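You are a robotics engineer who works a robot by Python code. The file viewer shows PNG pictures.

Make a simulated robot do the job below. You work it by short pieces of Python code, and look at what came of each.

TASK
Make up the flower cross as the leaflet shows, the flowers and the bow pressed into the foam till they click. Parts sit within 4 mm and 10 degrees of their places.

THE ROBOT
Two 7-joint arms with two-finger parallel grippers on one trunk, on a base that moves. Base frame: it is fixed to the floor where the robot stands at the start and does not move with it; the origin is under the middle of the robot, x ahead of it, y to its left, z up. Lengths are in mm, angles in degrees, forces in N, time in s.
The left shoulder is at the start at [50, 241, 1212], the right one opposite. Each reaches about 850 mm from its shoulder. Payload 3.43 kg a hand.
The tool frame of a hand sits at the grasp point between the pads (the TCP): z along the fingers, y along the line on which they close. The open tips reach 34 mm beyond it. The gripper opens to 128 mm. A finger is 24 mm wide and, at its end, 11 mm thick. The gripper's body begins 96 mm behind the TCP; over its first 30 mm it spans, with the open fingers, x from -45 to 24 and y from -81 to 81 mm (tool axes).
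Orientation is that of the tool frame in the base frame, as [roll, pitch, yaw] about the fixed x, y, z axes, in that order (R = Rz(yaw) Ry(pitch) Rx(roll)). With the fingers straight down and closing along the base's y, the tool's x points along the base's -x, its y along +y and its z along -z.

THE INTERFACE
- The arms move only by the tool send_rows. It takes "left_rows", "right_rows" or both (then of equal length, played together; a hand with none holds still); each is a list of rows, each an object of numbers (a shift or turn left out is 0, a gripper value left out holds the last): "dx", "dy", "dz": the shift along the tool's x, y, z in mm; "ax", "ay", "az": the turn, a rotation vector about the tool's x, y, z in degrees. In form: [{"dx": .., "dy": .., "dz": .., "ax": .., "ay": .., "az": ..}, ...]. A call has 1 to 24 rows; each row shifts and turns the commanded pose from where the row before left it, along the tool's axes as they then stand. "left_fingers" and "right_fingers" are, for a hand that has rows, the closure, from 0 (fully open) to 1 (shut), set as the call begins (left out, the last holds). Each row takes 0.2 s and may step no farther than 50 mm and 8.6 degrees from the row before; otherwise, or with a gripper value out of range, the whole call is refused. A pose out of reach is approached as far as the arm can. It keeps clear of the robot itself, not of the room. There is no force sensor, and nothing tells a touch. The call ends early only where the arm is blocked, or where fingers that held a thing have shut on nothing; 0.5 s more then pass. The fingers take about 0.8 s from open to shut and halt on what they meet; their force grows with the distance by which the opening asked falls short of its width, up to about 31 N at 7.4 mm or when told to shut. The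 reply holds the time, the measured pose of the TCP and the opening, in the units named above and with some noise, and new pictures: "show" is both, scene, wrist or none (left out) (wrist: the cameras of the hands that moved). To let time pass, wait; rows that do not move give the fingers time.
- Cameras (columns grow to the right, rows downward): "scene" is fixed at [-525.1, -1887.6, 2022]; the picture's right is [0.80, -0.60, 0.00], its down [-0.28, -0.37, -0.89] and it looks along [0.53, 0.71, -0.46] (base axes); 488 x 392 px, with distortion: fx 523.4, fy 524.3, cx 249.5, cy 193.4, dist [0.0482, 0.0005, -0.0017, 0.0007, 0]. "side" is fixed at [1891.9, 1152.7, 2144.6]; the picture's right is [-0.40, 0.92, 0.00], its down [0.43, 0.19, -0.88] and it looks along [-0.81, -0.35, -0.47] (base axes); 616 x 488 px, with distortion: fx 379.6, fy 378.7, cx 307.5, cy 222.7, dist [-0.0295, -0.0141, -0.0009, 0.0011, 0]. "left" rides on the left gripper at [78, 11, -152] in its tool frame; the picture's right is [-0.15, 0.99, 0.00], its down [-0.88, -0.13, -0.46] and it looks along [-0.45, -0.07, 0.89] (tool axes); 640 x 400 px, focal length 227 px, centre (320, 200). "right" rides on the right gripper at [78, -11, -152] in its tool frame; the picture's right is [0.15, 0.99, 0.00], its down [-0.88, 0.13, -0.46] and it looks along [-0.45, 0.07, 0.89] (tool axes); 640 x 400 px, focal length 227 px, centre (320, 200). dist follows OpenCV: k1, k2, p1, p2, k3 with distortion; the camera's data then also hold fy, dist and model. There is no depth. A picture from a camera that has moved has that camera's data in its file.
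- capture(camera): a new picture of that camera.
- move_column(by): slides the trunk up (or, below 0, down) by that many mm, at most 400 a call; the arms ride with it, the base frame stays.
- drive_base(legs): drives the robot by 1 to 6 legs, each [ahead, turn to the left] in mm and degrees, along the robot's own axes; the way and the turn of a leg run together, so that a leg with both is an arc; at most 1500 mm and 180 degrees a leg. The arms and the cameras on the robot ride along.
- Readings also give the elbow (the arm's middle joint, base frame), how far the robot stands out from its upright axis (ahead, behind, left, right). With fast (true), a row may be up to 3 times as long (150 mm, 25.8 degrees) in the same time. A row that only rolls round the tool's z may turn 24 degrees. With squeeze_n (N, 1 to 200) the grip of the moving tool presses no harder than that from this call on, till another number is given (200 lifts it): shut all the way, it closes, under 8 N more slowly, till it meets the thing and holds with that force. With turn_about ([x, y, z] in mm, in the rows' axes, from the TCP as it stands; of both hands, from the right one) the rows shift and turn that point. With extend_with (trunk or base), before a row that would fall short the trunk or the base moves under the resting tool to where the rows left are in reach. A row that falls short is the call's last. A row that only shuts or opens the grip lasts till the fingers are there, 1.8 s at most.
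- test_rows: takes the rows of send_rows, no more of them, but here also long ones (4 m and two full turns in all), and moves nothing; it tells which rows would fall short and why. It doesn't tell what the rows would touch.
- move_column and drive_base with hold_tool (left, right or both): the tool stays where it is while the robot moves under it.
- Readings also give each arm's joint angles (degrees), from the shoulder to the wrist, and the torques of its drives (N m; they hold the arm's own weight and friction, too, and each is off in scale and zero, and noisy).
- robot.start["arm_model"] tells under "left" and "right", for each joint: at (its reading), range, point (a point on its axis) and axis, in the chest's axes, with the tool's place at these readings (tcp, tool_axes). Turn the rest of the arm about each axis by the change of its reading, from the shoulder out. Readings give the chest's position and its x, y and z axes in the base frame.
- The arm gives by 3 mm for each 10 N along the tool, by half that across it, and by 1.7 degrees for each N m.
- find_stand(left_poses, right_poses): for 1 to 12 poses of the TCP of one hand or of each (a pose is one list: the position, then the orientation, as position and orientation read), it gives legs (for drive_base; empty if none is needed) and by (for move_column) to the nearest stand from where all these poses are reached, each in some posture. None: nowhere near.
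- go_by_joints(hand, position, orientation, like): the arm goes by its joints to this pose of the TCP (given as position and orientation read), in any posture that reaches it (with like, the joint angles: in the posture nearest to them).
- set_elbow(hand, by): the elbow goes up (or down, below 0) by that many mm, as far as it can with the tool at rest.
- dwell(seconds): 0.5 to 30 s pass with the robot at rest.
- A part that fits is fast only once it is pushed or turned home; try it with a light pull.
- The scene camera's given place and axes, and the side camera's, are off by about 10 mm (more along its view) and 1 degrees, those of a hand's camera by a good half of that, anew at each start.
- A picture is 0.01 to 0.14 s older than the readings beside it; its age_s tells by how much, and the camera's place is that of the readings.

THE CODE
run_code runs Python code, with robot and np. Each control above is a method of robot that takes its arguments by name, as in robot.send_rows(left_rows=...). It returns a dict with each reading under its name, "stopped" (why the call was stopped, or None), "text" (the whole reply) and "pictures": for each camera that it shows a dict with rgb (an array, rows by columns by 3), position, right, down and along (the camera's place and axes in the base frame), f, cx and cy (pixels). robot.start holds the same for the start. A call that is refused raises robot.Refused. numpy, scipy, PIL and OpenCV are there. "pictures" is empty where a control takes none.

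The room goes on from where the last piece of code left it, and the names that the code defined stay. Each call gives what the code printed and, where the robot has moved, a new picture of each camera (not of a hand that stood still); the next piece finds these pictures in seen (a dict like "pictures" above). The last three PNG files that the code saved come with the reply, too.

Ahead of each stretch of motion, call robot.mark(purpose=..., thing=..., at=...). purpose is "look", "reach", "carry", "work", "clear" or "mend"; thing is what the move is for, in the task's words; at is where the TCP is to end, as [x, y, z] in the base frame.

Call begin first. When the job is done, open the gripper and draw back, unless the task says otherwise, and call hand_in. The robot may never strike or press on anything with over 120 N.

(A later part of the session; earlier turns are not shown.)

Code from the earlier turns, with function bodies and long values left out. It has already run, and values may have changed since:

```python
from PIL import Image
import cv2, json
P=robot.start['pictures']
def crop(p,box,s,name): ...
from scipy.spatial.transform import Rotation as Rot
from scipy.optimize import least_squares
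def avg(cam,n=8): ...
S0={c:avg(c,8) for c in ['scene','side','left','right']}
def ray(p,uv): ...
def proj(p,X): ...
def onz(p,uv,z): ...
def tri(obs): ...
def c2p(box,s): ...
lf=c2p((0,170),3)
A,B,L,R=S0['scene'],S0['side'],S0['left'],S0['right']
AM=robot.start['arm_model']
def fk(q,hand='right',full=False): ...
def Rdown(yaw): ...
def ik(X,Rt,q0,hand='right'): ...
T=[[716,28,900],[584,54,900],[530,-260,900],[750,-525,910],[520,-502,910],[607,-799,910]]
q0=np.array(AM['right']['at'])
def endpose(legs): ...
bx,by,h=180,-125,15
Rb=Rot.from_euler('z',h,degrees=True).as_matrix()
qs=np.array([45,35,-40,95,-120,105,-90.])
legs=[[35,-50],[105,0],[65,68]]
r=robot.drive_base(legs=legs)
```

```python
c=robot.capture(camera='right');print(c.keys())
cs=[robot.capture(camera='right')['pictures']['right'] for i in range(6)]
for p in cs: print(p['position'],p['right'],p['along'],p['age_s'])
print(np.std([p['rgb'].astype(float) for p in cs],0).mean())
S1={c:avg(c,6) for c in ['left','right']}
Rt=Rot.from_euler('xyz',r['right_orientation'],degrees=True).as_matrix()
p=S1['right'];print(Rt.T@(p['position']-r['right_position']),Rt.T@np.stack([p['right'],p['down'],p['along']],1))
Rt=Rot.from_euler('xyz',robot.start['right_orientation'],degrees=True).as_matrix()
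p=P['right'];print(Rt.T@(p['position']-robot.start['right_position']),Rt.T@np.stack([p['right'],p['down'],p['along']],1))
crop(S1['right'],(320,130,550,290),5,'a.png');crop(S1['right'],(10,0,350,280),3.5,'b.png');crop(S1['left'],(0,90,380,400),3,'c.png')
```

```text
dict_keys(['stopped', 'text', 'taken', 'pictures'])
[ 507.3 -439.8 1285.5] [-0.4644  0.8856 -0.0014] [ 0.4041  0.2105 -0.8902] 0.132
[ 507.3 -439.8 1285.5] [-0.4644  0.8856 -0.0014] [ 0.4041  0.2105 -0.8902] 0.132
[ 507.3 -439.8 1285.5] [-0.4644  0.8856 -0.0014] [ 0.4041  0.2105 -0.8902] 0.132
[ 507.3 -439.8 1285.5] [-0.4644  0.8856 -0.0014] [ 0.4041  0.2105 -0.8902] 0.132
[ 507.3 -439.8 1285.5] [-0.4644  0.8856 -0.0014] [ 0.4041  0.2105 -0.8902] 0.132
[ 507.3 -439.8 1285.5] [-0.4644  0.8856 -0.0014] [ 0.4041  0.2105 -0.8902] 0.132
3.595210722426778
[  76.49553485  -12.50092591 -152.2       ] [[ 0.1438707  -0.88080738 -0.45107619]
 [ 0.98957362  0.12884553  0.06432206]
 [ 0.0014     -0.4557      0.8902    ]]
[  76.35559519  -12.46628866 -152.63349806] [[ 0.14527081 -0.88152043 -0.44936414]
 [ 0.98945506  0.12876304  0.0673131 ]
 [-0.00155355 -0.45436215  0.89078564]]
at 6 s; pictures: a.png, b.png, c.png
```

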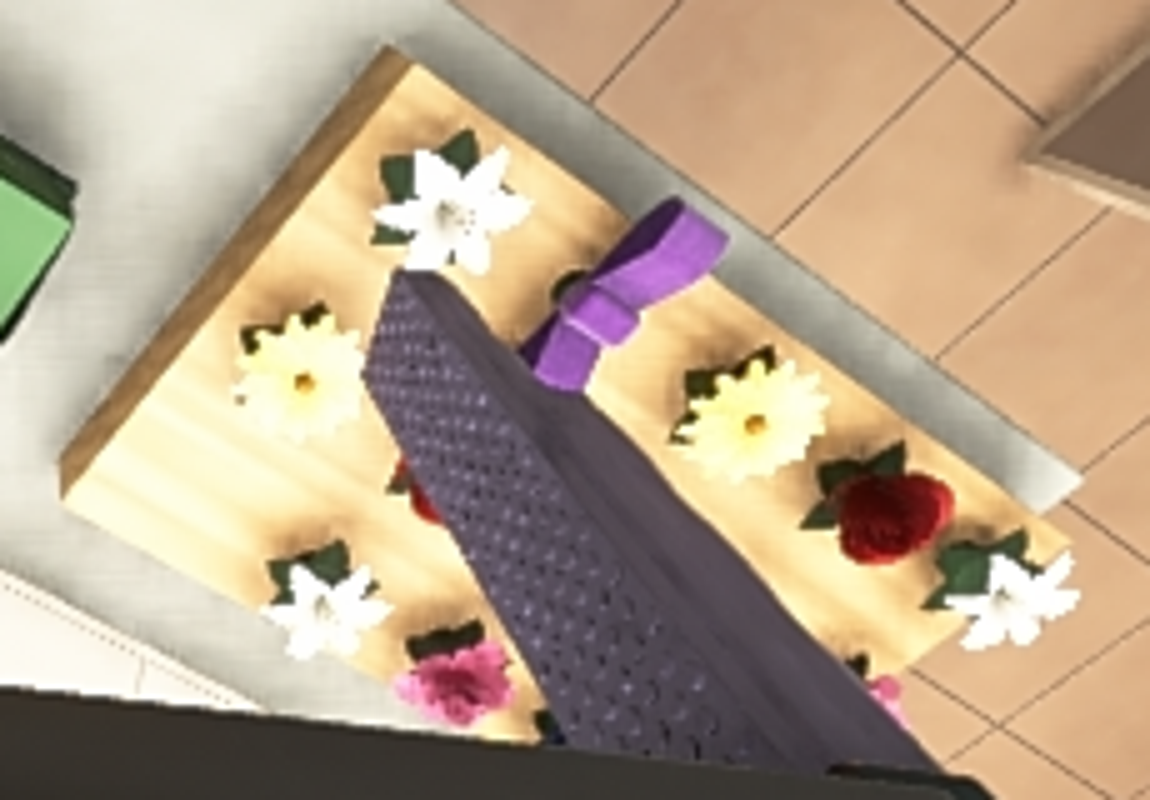

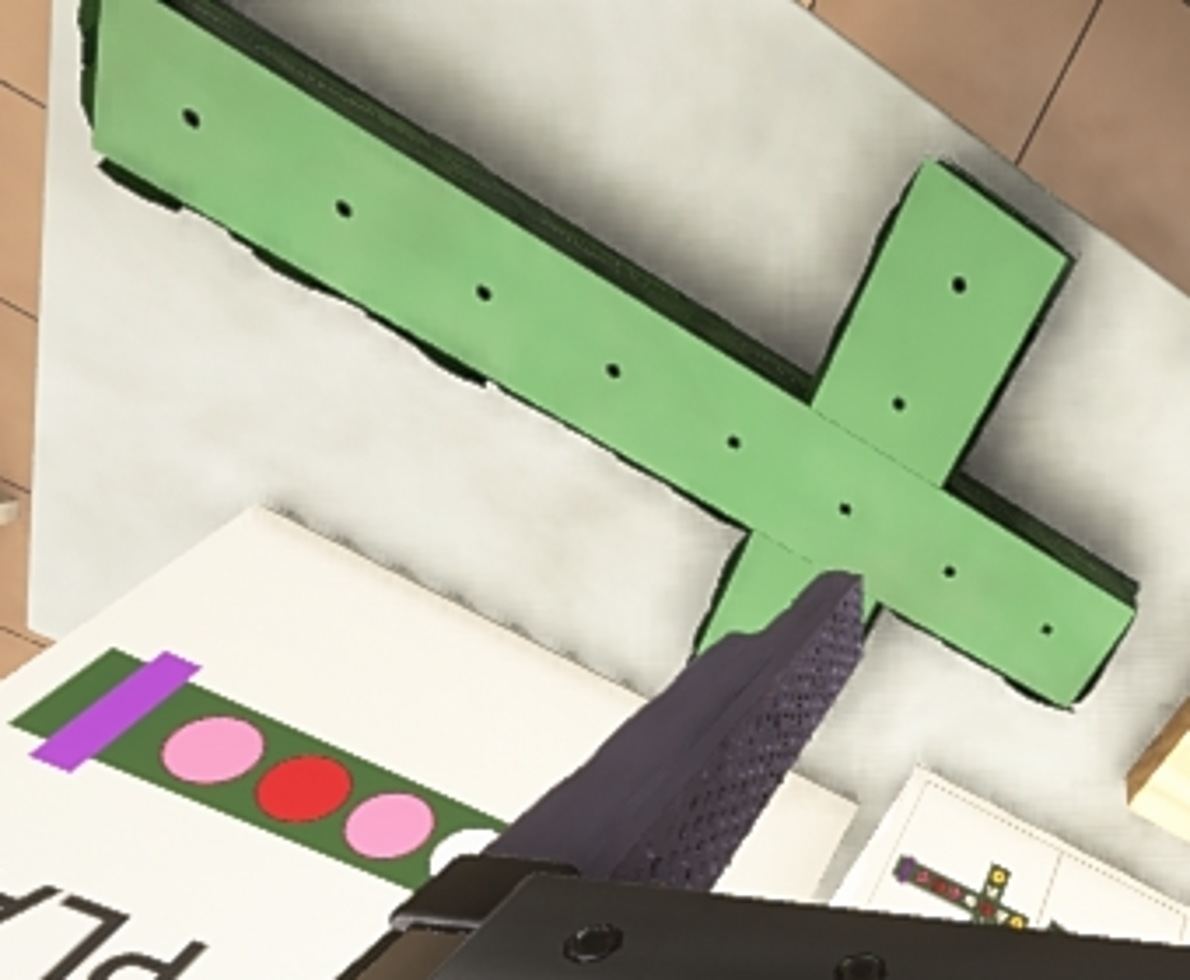

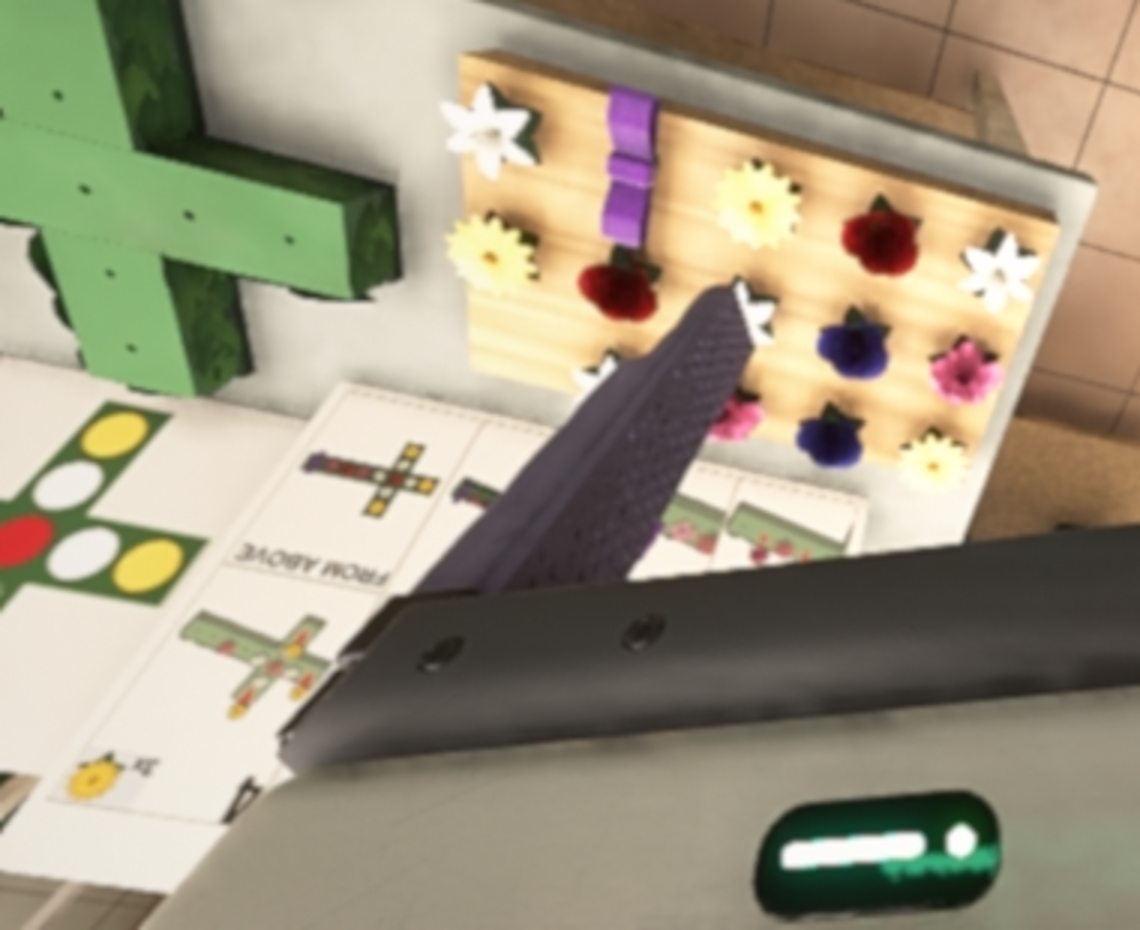

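```python
from scipy.spatial.transform import Slerp
def eul(o): return Rot.from_euler('xyz',o,degrees=True).as_matrix()
CMD={h:[np.array(r[h+'_position'],float),Rdown(r[h+'_orientation'][2]+180)] for h in ['left','right']}
LOG=[(robot.start,S0['right']),(r,S1['right'])]
V={'s0':S0['right'],'s1':S1['right']}
def rows_from(poses,hand='right'):
    X,Rm=CMD[hand];rows=[]
    for x,rm in poses:
        d=Rm.T@(np.array(x)-X);a=Rot.from_matrix(Rm.T@rm).as_rotvec(degrees=True)
        rows.append(dict(zip(['dx','dy','dz','ax','ay','az'],map(float,np.r_[d,a]))));X,Rm=np.array(x,float),rm
    return rows
def ease(n):
    v=np.minimum(np.minimum(np.arange(n)+.7,np.arange(n)[::-1]+.6),2.0);return np.cumsum(v)/v.sum()
def path(pts,R1=None,hand='right',n=None,step=40,blend=35):
    X,R0=CMD[hand];R1=R0 if R1 is None else R1
    W=[X]+[np.array(p,float) for p in pts];D=[W[0]]
    for i in range(1,len(W)-1):
        a,b,c=W[i-1:i+2];la=np.linalg.norm(a-b);lc=np.linalg.norm(c-b)
        p0=b+(a-b)/la*min(blend,la*.5);p1=b+(c-b)/lc*min(blend*1.8,lc*.5)
        D+=[(1-t)**2*p0+2*t*(1-t)*b+t*t*p1 for t in np.linspace(0,1,15)]
    D=np.array(D+[W[-1]]);s=np.r_[0,np.cumsum(np.linalg.norm(np.diff(D,axis=0),axis=1)+1e-9)]
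    ang=np.degrees(Rot.from_matrix(R0.T@R1).magnitude())
    if n is None:
        n=1
        while np.diff(np.r_[0,ease(n)]).max()*s[-1]>step or np.diff(np.r_[0,ease(n)]).max()*ang>8.3:n+=1
    u=np.clip(ease(n),0,1);sl=Slerp([0,1],Rot.from_matrix([R0,R1]))
    return [(np.array([np.interp(t*s[-1],s,D[:,k]) for k in range(3)]),sl(t).as_matrix()) for t in u]
def send(poses,width=None,left=None,quiet=False,**kw):
    global r
    a=dict(right_rows=rows_from(poses),show='wrist',**kw)
    if left:a['left_rows']=rows_from(left,'left')
    if width is not None:a['right_fingers']=float(1-width/128)
    r=robot.send_rows(**a);CMD['right']=list(poses[-1])
    if left:CMD['left']=list(left[-1])
    LOG.append((r,r['pictures']['right']))
    if r['stopped']:print('STOPPED',r['text'])
    if not quiet:print('t',r['time'],'cmd',poses[-1][0].round(1),'meas',r['right_position'],r['right_orientation'],'w',r['right_gripper_width'],'q',np.round(r['right_joint angles']),'tq',r['right_joint torques'],'chest',r['chest position'])
    return r
pr=path([[600,-290,1075]],Rdown(-10),n=10);pl=path([[520,330,1160]],Rdown(35),hand='left',n=10)
print(robot.test_rows(right_rows=rows_from(pr),left_rows=rows_from(pl,'left'))['text'])
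```

```text
every row is in reach
at 6 s; pictures: scene, side
```

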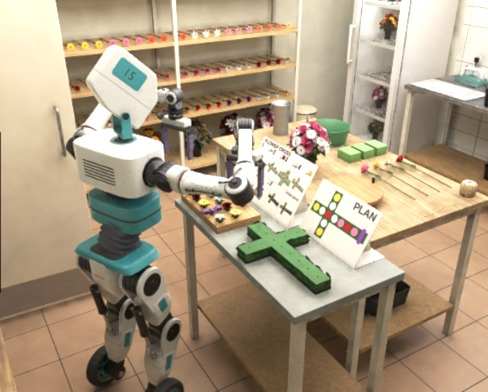

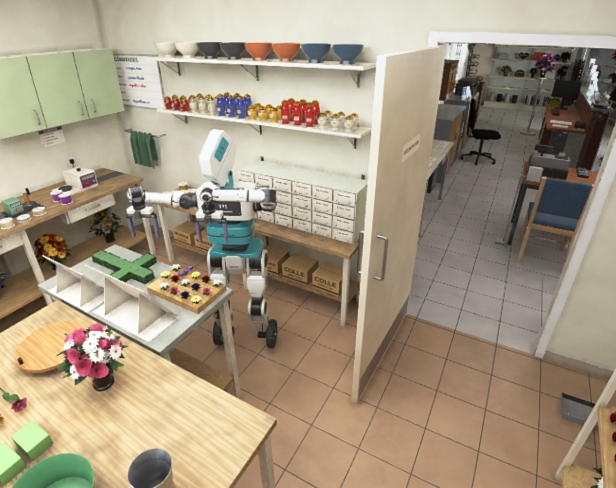

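```python
pr=path([[615,-290,1070]],Rdown(-12),n=10)
robot.mark(purpose='reach',thing='red flower',at=[632,-170,930])
send(pr,width=70,left=pl)
V['s2']=avg('right',6);L2=avg('left',6)
print(r['text'])
crop(V['s2'],(0,0,640,330),2,'a.png')
Image.fromarray(L2['rgb'][60:360,0:260][::-1,::-1]).resize((1040,1200),Image.BICUBIC).save('b.png')
```

```text
t 9.0 cmd [ 615. -290. 1070.] meas [614.5, -288.2, 1071.2] [179.9, -0.1, 168.0] w 70.5 q [ -21.  125.   24.  119.  -61.   74. -110.] tq [8.16, 6.28, 4.55, -2.67, 0.09, -0.04, -0.18] chest [161.0, -109.9, 1213.5]
time: 9.0
left_position: [519.8, 332.1, 1160.6]
left_orientation: [179.9, 0.0, -144.9]
left_gripper_width: 127.9
left_joint angles: [118.7, 48.5, -98.8, 85.4, 107.9, -104.4, 53.4]
left_joint torques: [13.62, -3.25, 5.26, -0.71, -0.05, -0.05, 0.07]
left_elbow: [239.2, 403.7, 1316.3]
right_position: [614.5, -288.2, 1071.2]
right_orientation: [179.9, -0.1, 168.0]
right_gripper_width: 70.5
right_joint angles: [-20.9, 125.1, 24.4, 119.2, -61.0, 74.3, -109.7]
right_joint torques: [8.16, 6.28, 4.55, -2.67, 0.09, -0.04, -0.18]
right_elbow: [446.7, -528.6, 1380.0]
left joints allow a turn about the tool's z of: [220.0, -120.0]
right joints allow a turn about the tool's z of: [290.0, -60.0]
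trunk travel left (down, up): [-384.0, 17.0]
robot x, y, heading: [161.6, -111.0, 19.3]
stands out: [533.0, 280.0, 526.0, 565.0]
chest position: [161.0, -109.9, 1213.5]
chest axes: [[0.944, 0.3299, 0.0], [-0.3299, 0.944, -0.0001], [0.0, 0.0001, 1.0]]
at 9 s; pictures: scene, right, left, side, a.png, b.png
```

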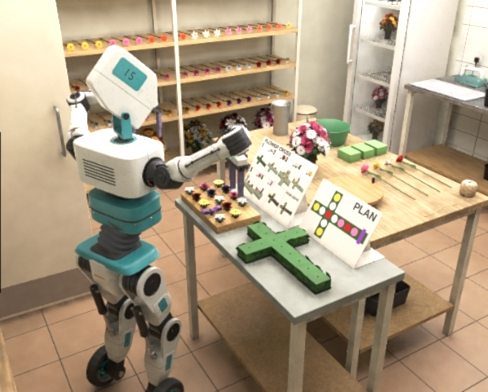

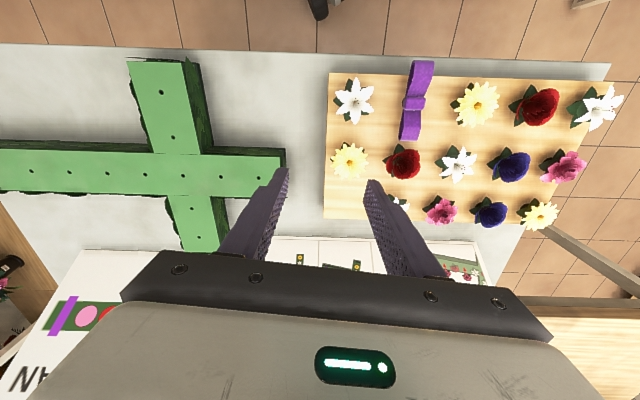

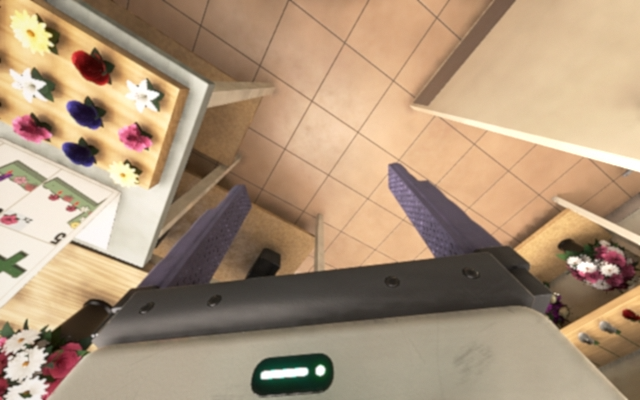

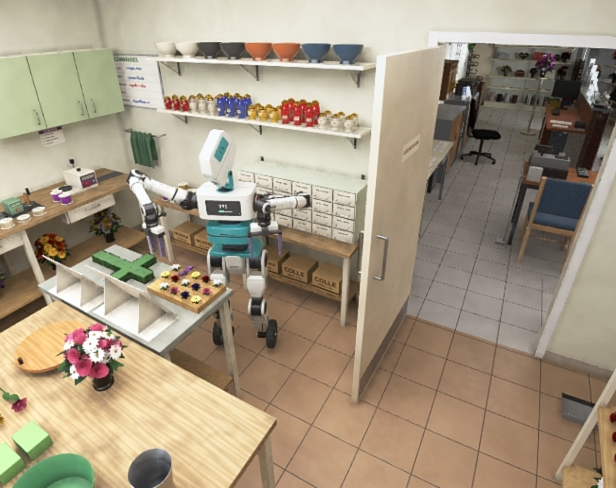

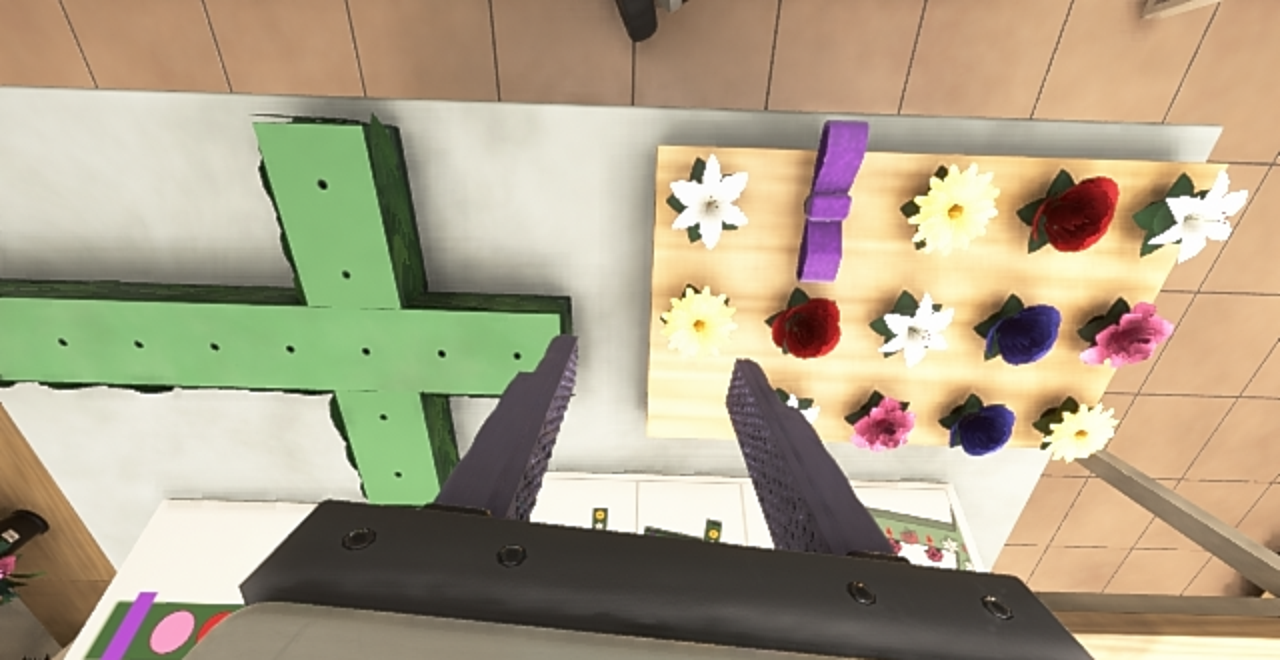

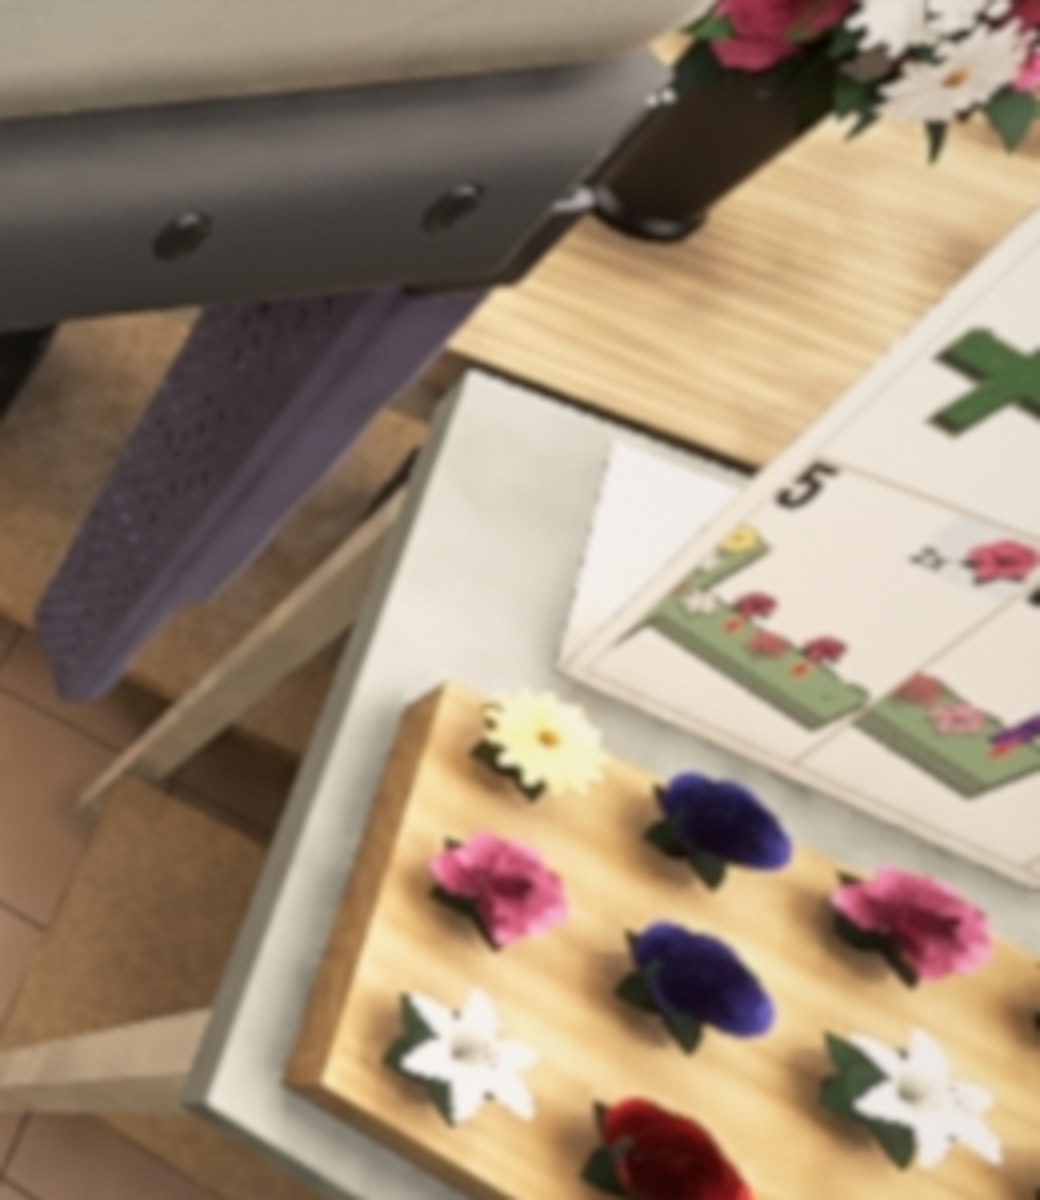

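```python
def camR(p):
    M=np.stack([p['right'],p['down'],p['along']],1);u,s,vt=np.linalg.svd(M);return u@vt
for rr,p in LOG:
    Rt=eul(rr['right_orientation']);print(Rt.T@(p['position']-rr['right_position']),Rot.from_matrix(Rt.T@camR(p)).as_rotvec(degrees=True))
def blob(p,uv,rad=4,ch=1,it=3):
    im=(p['rgb'][...,ch]/255.)**2.2;u,v=uv
    for i in range(it):
        x0,y0=int(round(u)),int(round(v));w=int(rad+3)
        if x0-w<0 or y0-w<0 or x0+w>=im.shape[1] or y0+w>=im.shape[0]:return None,0
        yy,xx=np.mgrid[y0-w:y0+w+1,x0-w:x0+w+1];a=im[y0-w:y0+w+1,x0-w:x0+w+1];d=np.hypot(xx-u,yy-v)
        bg=np.median(a[(d>rad)&(d<rad+2)]);wt=np.clip((bg-a)/bg-.12,0,.75)*(d<=rad)
        if wt.sum()<1e-3:return None,0
        u,v=(wt*xx).sum()/wt.sum(),(wt*yy).sum()/wt.sum()
    return np.array([u,v]),wt.sum()
HG={'t2':(0,2),'t1':(0,1),'c':(0,0),'b1':(0,-1),'b2':(0,-2),'b3':(0,-3),'b4':(0,-4),'b5':(0,-5),'n2':(-2,0),'n1':(-1,0),'f1':(1,0),'f2':(2,0)}
OBS={}
def addobs(v,f,d,rad=4,ch=1):
    for k,u in d.items():
        q,w=blob(V[v],f(*u),rad,ch);OBS[(v,k)]=q;print(v,k,q.round(2),round(w,1))
addobs('s0',c2p((80,140),2.7),{'n2':(510,278)})
addobs('s1',c2p((10,0),3.5),{'b5':(191,118),'b4':(344,208),'b3':(484,293),'b2':(613,370),'b1':(733,441),'c':(845,509),'t1':(949,571),'t2':(1046,629),'n2':(959,284),'n1':(898,404)})
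addobs('s2',c2p((0,0),2),{'b4':(63,342),'b3':(138,344),'b2':(214,346),'b1':(290,349),'c':(366,351),'t1':(442,353),'t2':(517,355),'n2':(322,184),'n1':(346,274),'f1':(383,417),'f2':(398,474)})
addobs('s1',c2p((320,130),5),{'Ym0':(304,382),'Yn2':(755,424)},3,1)
addobs('s2',c2p((0,0),2),{'Ym0':(700,326),'Yn2':(955,211),'Yf4':(1081,434)},4,1)
def tiles(items,half=14,s=10,name='a.png',cols=4):
    ims=[]
    for p,uv in items:
        x,y=int(round(uv[0])),int(round(uv[1]))
        im=np.array(Image.fromarray(p['rgb']).crop((x-half,y-half,x+half+1,y+half+1)).resize(((2*half+1)*s,)*2,Image.BICUBIC))
        c=(int((uv[0]-x+half+.5)*s),int((uv[1]-y+half+.5)*s));cv2.drawMarker(im,c,(0,255,255),cv2.MARKER_CROSS,14,1);ims.append(im)
    while len(ims)%cols:ims.append(ims[0]*0)
    Image.fromarray(np.vstack([np.hstack(ims[i:i+cols]) for i in range(0,len(ims),cols)])).save(name)
f0,f1,f2=c2p((80,140),2.7),c2p((320,130),5),c2p((0,0),2)
TC={('s0','Tn0'):f0(790,294),('s0','Tn4'):f0(1185,378),('s0','tab'):f0(1193,331),('s1','Tn0'):f1(413,63),('s1','Tf0'):f1(63,499),('s1','tab'):f1(1084,482),('s2','Tn0'):f2(658,146),('s2','Tf0'):f2(647,436),('s2','Tn4'):f2(1229,164),('s2','tab'):f2(1222,127)}
tiles([(V[k[0]],u) for k,u in TC.items()]+[(V[k[0]],u) for k,u in OBS.items() if k[1][0]=='Y'])
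```

```text
[  76.35559519  -12.46628866 -152.63349806] [-22.31949417 -19.1591334   80.03908038]
[  76.49553485  -12.50092591 -152.2       ] [-22.25843048 -19.37100401  80.06483243]
[  75.67139803  -13.40929553 -152.99179819] [-22.36143964 -19.15166204  79.93739214]
s0 n2 [268.74 242.55] 3.9
s1 b5 [64.17 33.33] 14.4
s1 b4 [107.74  59.26] 12.4
s1 b3 [147.71  83.25] 10.9
s1 b2 [184.73 105.44] 9.7
s1 b1 [219.23 125.93] 8.1
s1 c [251.03 145.02] 7.0
s1 t1 [280.83 162.89] 6.5
s1 t2 [308.61 179.37] 5.3
s1 n2 [283.53  80.93] 11.7
s1 n1 [266.35 114.98] 8.2
s2 b4 [ 30.88 170.68] 9.2
s2 b3 [ 68.87 171.8 ] 8.8
s2 b2 [106.88 172.95] 9.1
s2 b1 [144.75 174.15] 9.0
s2 c [182.55 175.32] 8.9
s2 t1 [220.43 176.45] 9.0
s2 t2 [258.14 177.52] 8.4
s2 n2 [160.77  91.83] 15.2
s2 n1 [172.62 136.92] 9.6
s2 f1 [191.26 208.13] 6.7
s2 f2 [198.62 236.86] 5.8
s1 Ym0 [380.32 205.86] 6.8
s1 Yn2 [470.5  214.22] 7.5
s2 Ym0 [348.93 161.96] 11.3
s2 Yn2 [476.9 104.7] 17.2
s2 Yf4 [540.08 216.23] 8.6
at 9 s; pictures: a.png
```

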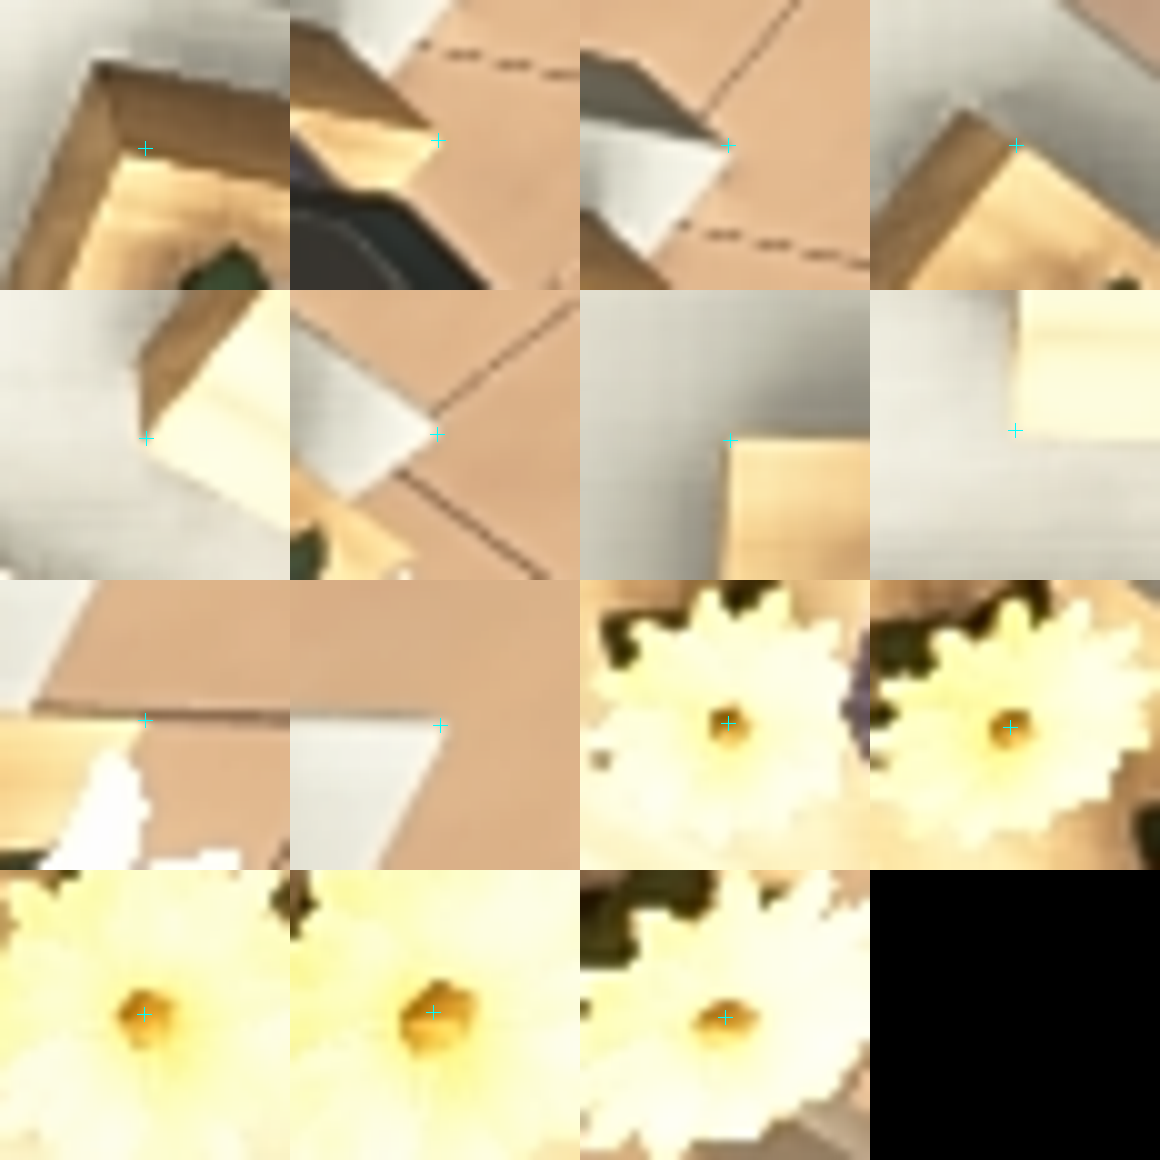

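```python
for k,u in TC.items():OBS[k]=np.array(u)
OBS[('s0','Tn0')]+=(-2.3,.5);OBS[('s2','Tf0')]+=(0,.8);OBS[('s2','Tn4')]+=(0,.3);OBS[('s2','tab')]+=(.5,-.6);OBS[('s1','tab')]+=(.4,-.2);OBS[('s2','Tn0')]+=(0,-.2);OBS[('s0','tab')]+=(.3,0)
MP=np.array([77.6,-11.4,-152.]);MR=Rot.from_matrix([eul(rr['right_orientation']).T@camR(p) for rr,p in LOG]).mean().as_matrix()
def toolof(p):
    Rt=camR(p)@MR.T;return np.array(p['position'])-Rt@MP,Rt
CAL=np.zeros(9)
def corr(p,cal=None,dv=None):
    cal=CAL if cal is None else cal
    X,Rt=toolof(p)
    if dv is not None:X=X+dv[:3];Rt=Rot.from_rotvec(np.radians(dv[3:])).as_matrix()@Rt
    Rc=Rt@Rot.from_rotvec(np.radians(cal[3:6])).as_matrix()@MR
    return dict(rgb=p['rgb'],position=X+Rt@(MP+cal[:3]),right=Rc[:,0],down=Rc[:,1],along=Rc[:,2],f=226.7+cal[6],cx=319.5+cal[7],cy=199.5+cal[8],X=X,Rt=Rt)
def pj(q,X):
    d=np.array(X)-q['position'];z=d@q['along'];return np.stack([q['cx']+q['f']*(d@q['right'])/z,q['cy']+q['f']*(d@q['down'])/z],-1)
def hole(k,cr=None):
    cr=CR if cr is None else cr;a=np.radians(cr[3]);g=np.array(HG[k])*cr[4]
    return np.array([cr[0]+g[0]*np.cos(a)-g[1]*np.sin(a),cr[1]+g[0]*np.sin(a)+g[1]*np.cos(a),cr[2]])
CR=np.array([635,-500,900,-5.5,56.]);PT={};DV={}
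def BA(sp=.3,sr=.05,sf=.3,show=True,sig={}):
    global CAL,CR
    vs=sorted({v for v,k in OBS});names=sorted({k for v,k in OBS if k not in HG and sum(kk==k for _,kk in OBS)>1})
    for k in names:
        if k not in PT:PT[k]=tri([(corr(V[v]),u) for (v,kk),u in OBS.items() if kk==k])[0]
    x0=np.r_[CAL,CR,np.ravel([PT[k] for k in names]),np.ravel([DV.get(v,np.zeros(6)) for v in vs])];n=14+3*len(names)
    keys=[(v,k) for v,k in OBS if k in HG or k in names]
    def f(x,raw=False):
        qs={v:corr(V[v],x[:9],x[n+6*i:n+6*i+6]) for i,v in enumerate(vs)};res=[]
        for v,k in keys:
            X=hole(k,x[9:14]) if k in HG else x[14+3*names.index(k):17+3*names.index(k)]
            res.append((pj(qs[v],X)-OBS[(v,k)])/(1 if raw else .12 if (k in HG or k[0]=='h') else sig.get(k[0],.35)))
        if raw:return np.array(res)
        return np.r_[np.ravel(res),x[:9]/[5,5,6,.6,.6,.6,sf,.5,.5],np.ravel([x[n+6*i:n+6*i+6]/([sp]*3+[sr]*3)/(5 if v=='s0' else 1) for i,v in enumerate(vs)])]
    s=least_squares(f,x0,loss='soft_l1',f_scale=2);x=s.x;CAL=x[:9];CR=x[9:14];sd_=np.sqrt(np.diag(np.linalg.inv(s.jac.T@s.jac)))
    for i,k in enumerate(names):PT[k]=x[14+3*i:17+3*i]
    for i,v in enumerate(vs):DV[v]=x[n+6*i:n+6*i+6]
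    if show:
        print('cost',round(s.cost,1),'CAL',CAL.round(2),'sd',sd_[:9].round(2));print('CR',CR.round(2),sd_[9:14].round(2))
        for k in names:print(k,PT[k].round(1),end='; ')
        e=f(x,True);print()
        for v in vs:print(v,DV[v].round(2),'rms',np.sqrt(np.mean([e[i]**2 for i,kk in enumerate(keys) if kk[0]==v])).round(2))
        print([(kk,e[i].round(1)) for i,kk in enumerate(keys) if abs(e[i]).max()>.7])
np.set_printoptions(suppress=True,linewidth=160)
BA()
crop(V['s2'],(320,50,630,240),4,'a.png')
```

```text
cost 9.4 CAL [-0.08 -1.41  0.02  0.73 -0.11  0.36 -0.   -0.02 -0.06] sd [1.63 1.94 6.   0.07 0.11 0.32 0.29 0.39 0.42]
CR [ 646.59 -506.47  902.24   -5.54   57.4 ] [1.33 1.3  6.27 0.32 0.28]
Tf0 [ 740.2 -298.3  894.2]; Tn0 [ 525.  -278.1  891.9]; Tn4 [560.6  85.9 893.7]; Ym0 [ 635.7 -256.2  921.9]; Yn2 [573.4 -97.9 920.1]; tab [538.5 113.3 855.2]; 
s0 [ 0.34 -0.2  -0.64  0.03  0.02 -0.06] rms 0.11
s1 [ 0.    0.    0.09  0.01 -0.    0.  ] rms 0.19
s2 [-0.02  0.01 -0.06 -0.01  0.01 -0.  ] rms 0.12
[(('s1', 'Tf0'), array([-0.2,  0.8]))]
at 9 s; pictures: a.png
```

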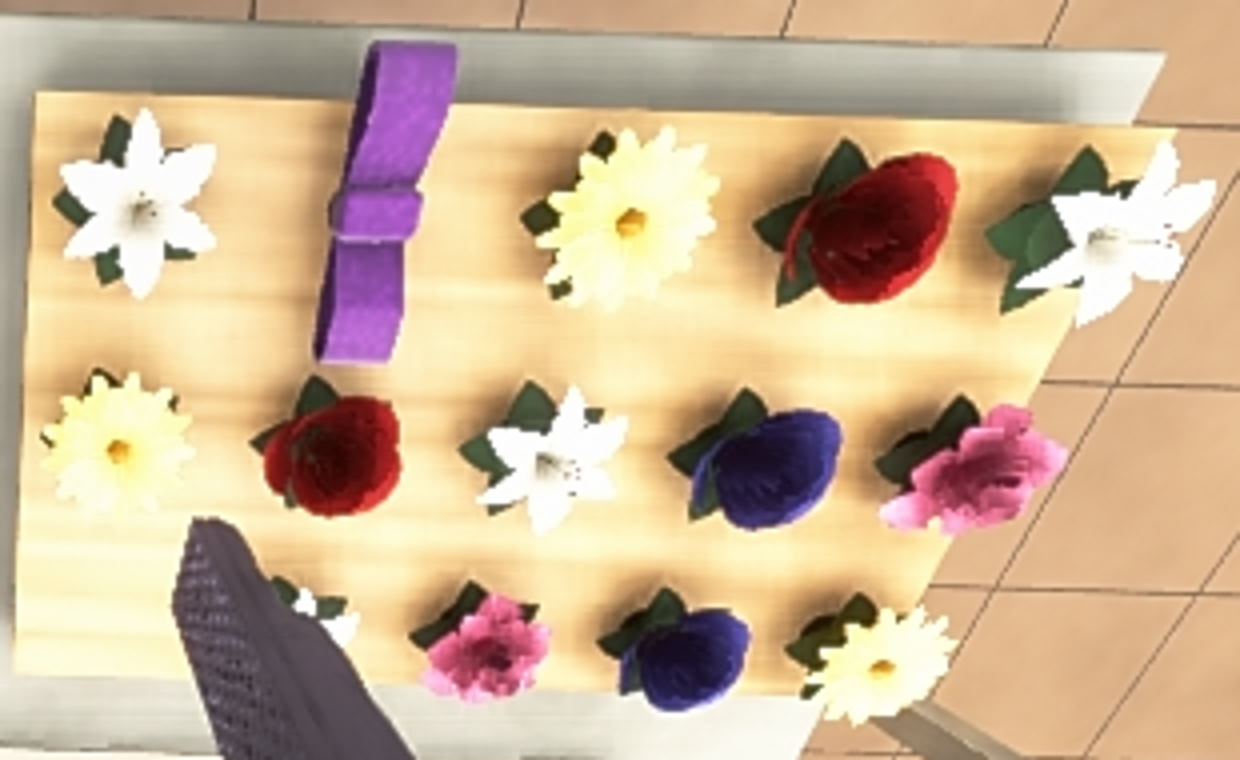

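```python
robot.mark(purpose='reach',thing='red flower',at=[643,-181,932])
send(path([[643,-181,995]],Rdown(-36)))
V['s3']=avg('right',6)
print(toolof(V['s2'])[0],toolof(V['s3'])[0])
crop(V['s3'],(0,0,640,330),2,'a.png')
```

```text
t 10.8 cmd [ 643. -181.  995.] meas [645.4, -178.9, 995.7] [-179.9, 0.2, 144.2] w 70.5 q [-49. 142.  40. 109. -65.  62. -74.] tq [12.87, 2.15, 4.23, -1.7, -0.12, -0.23, -0.2] chest [161.0, -110.0, 1213.6]
[ 615.968837   -290.27875271 1072.17569815] [ 646.8715897  -179.64605715  996.1275496 ]
at 11 s; pictures: scene, right, side, a.png
```

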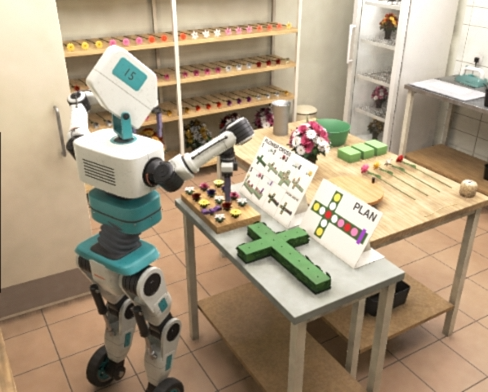

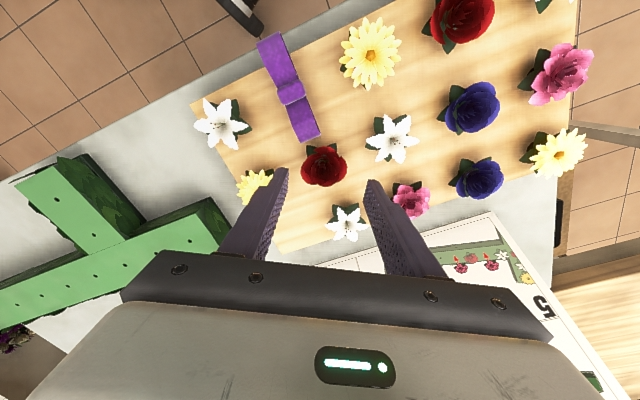

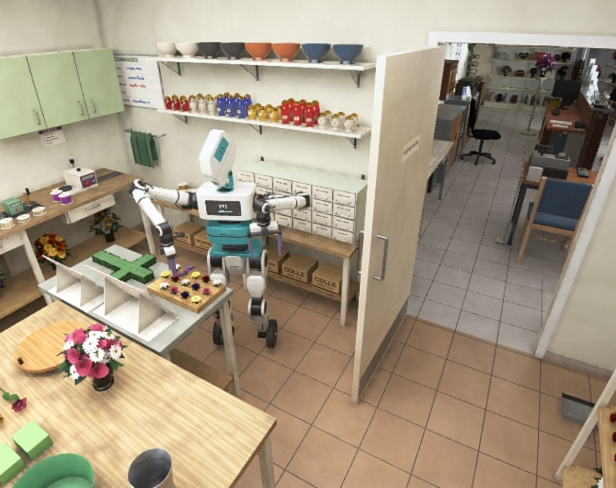

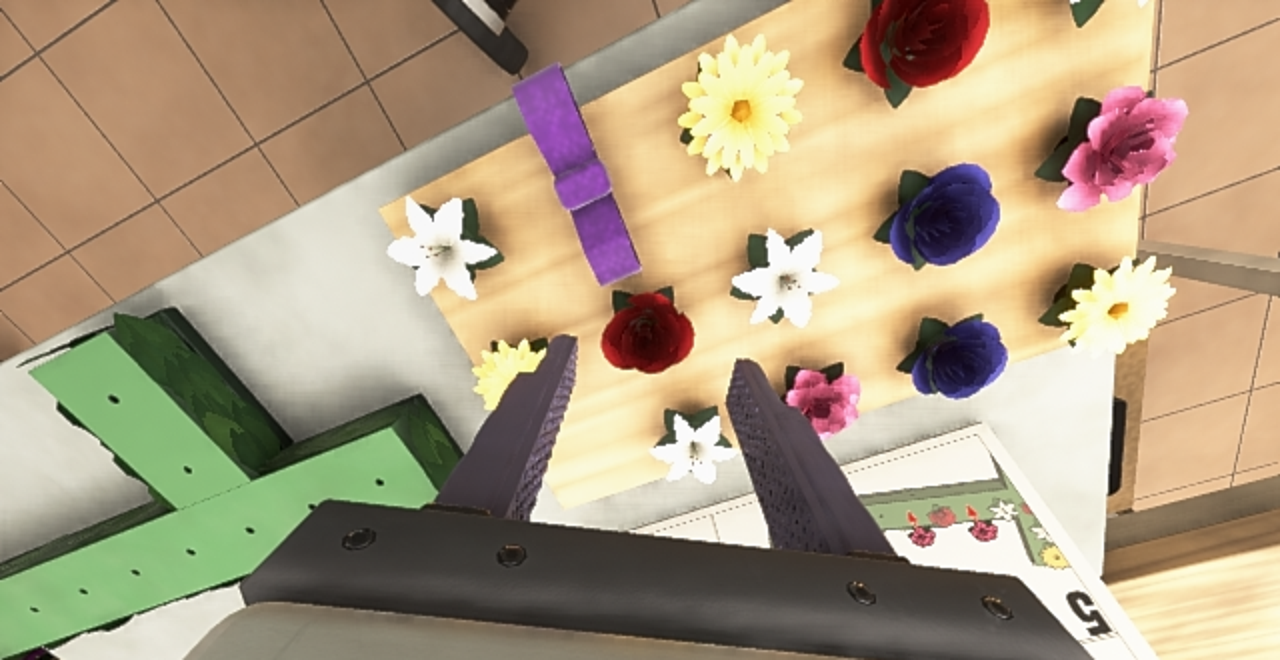

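```python
addobs('s3',f2,{'n2':(113,399),'n1':(187,470),'t2':(380,482),'c':(249,530),'b1':(191,552),'b2':(135,572),'b3':(84,591),'b4':(35,609)})
addobs('s3',f2,{'Yn2':(741,111),'Yf4':(1118,311)},6,1)
OBS[('s3','Tn0')]=np.array(f2(380,208));OBS[('s3','Tf0')]=np.array(f2(561,507))
BA()
tiles([(V['s3'],OBS[('s3',k)]) for k in ['Tn0','Tf0','Yn2','Yf4']],name='c.png')
def multi(items,s,name,g=1.):
    ims=[np.array(Image.fromarray((255*(p['rgb']/255.)**g).astype(np.uint8)).crop(b).resize(((b[2]-b[0])*s,(b[3]-b[1])*s),Image.BICUBIC)) for p,b in items]
    Image.fromarray(np.hstack(ims)).save(name)
multi([(V['s0'],(215,155,265,235)),(V['s1'],(385,170,435,250))],12,'a.png',.7)
multi([(V['s3'],(250,160,300,240)),(V['s3'],(355,170,405,250))],12,'b.png',.7)
```

```text
s3 n2 [ 56.44 199.21] 13.1
s3 n1 [ 93.46 234.58] 8.1
s3 t2 [189.35 240.75] 8.8
s3 c [124.55 264.78] 8.1
s3 b1 [ 94.96 275.63] 7.4
s3 b2 [ 67.36 285.81] 6.2
s3 b3 [ 41.21 295.27] 5.9
s3 b4 [ 16.8  304.41] 5.1
s3 Yn2 [369.81  54.57] 40.1
s3 Yf4 [558.21 154.34] 29.8
cost 30.0 CAL [-0.77 -2.76  0.09  0.65  0.12  0.76  0.05 -0.03  0.1 ] sd [1.3  1.87 5.99 0.06 0.08 0.31 0.29 0.38 0.39]
CR [ 645.5  -508.75  900.28   -5.94   57.54] [1.21 1.26 6.09 0.31 0.19]
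Tf0 [ 738.7 -301.   892.6]; Tn0 [ 525.  -278.5  889.2]; Tn4 [563.5  88.4 890.4]; Yf4 [742.9  32.4 922.7]; Ym0 [ 636.6 -257.6  919.9]; Yn2 [575.  -99.6 920.3]; tab [541.4 116.4 851.5]; 
s0 [-0.03  0.45 -0.35  0.08  0.03  0.13] rms 0.11
s1 [-0.19 -0.09  0.04  0.03  0.02 -0.01] rms 0.13
s2 [ 0.73  0.06 -0.17 -0.08 -0.09 -0.  ] rms 0.28
s3 [-0.32  0.02  0.14  0.05  0.06  0.  ] rms 0.16
[(('s2', 'Tf0'), array([-0.4, -1.6]))]
at 11 s; pictures: c.png, a.png, b.png
```

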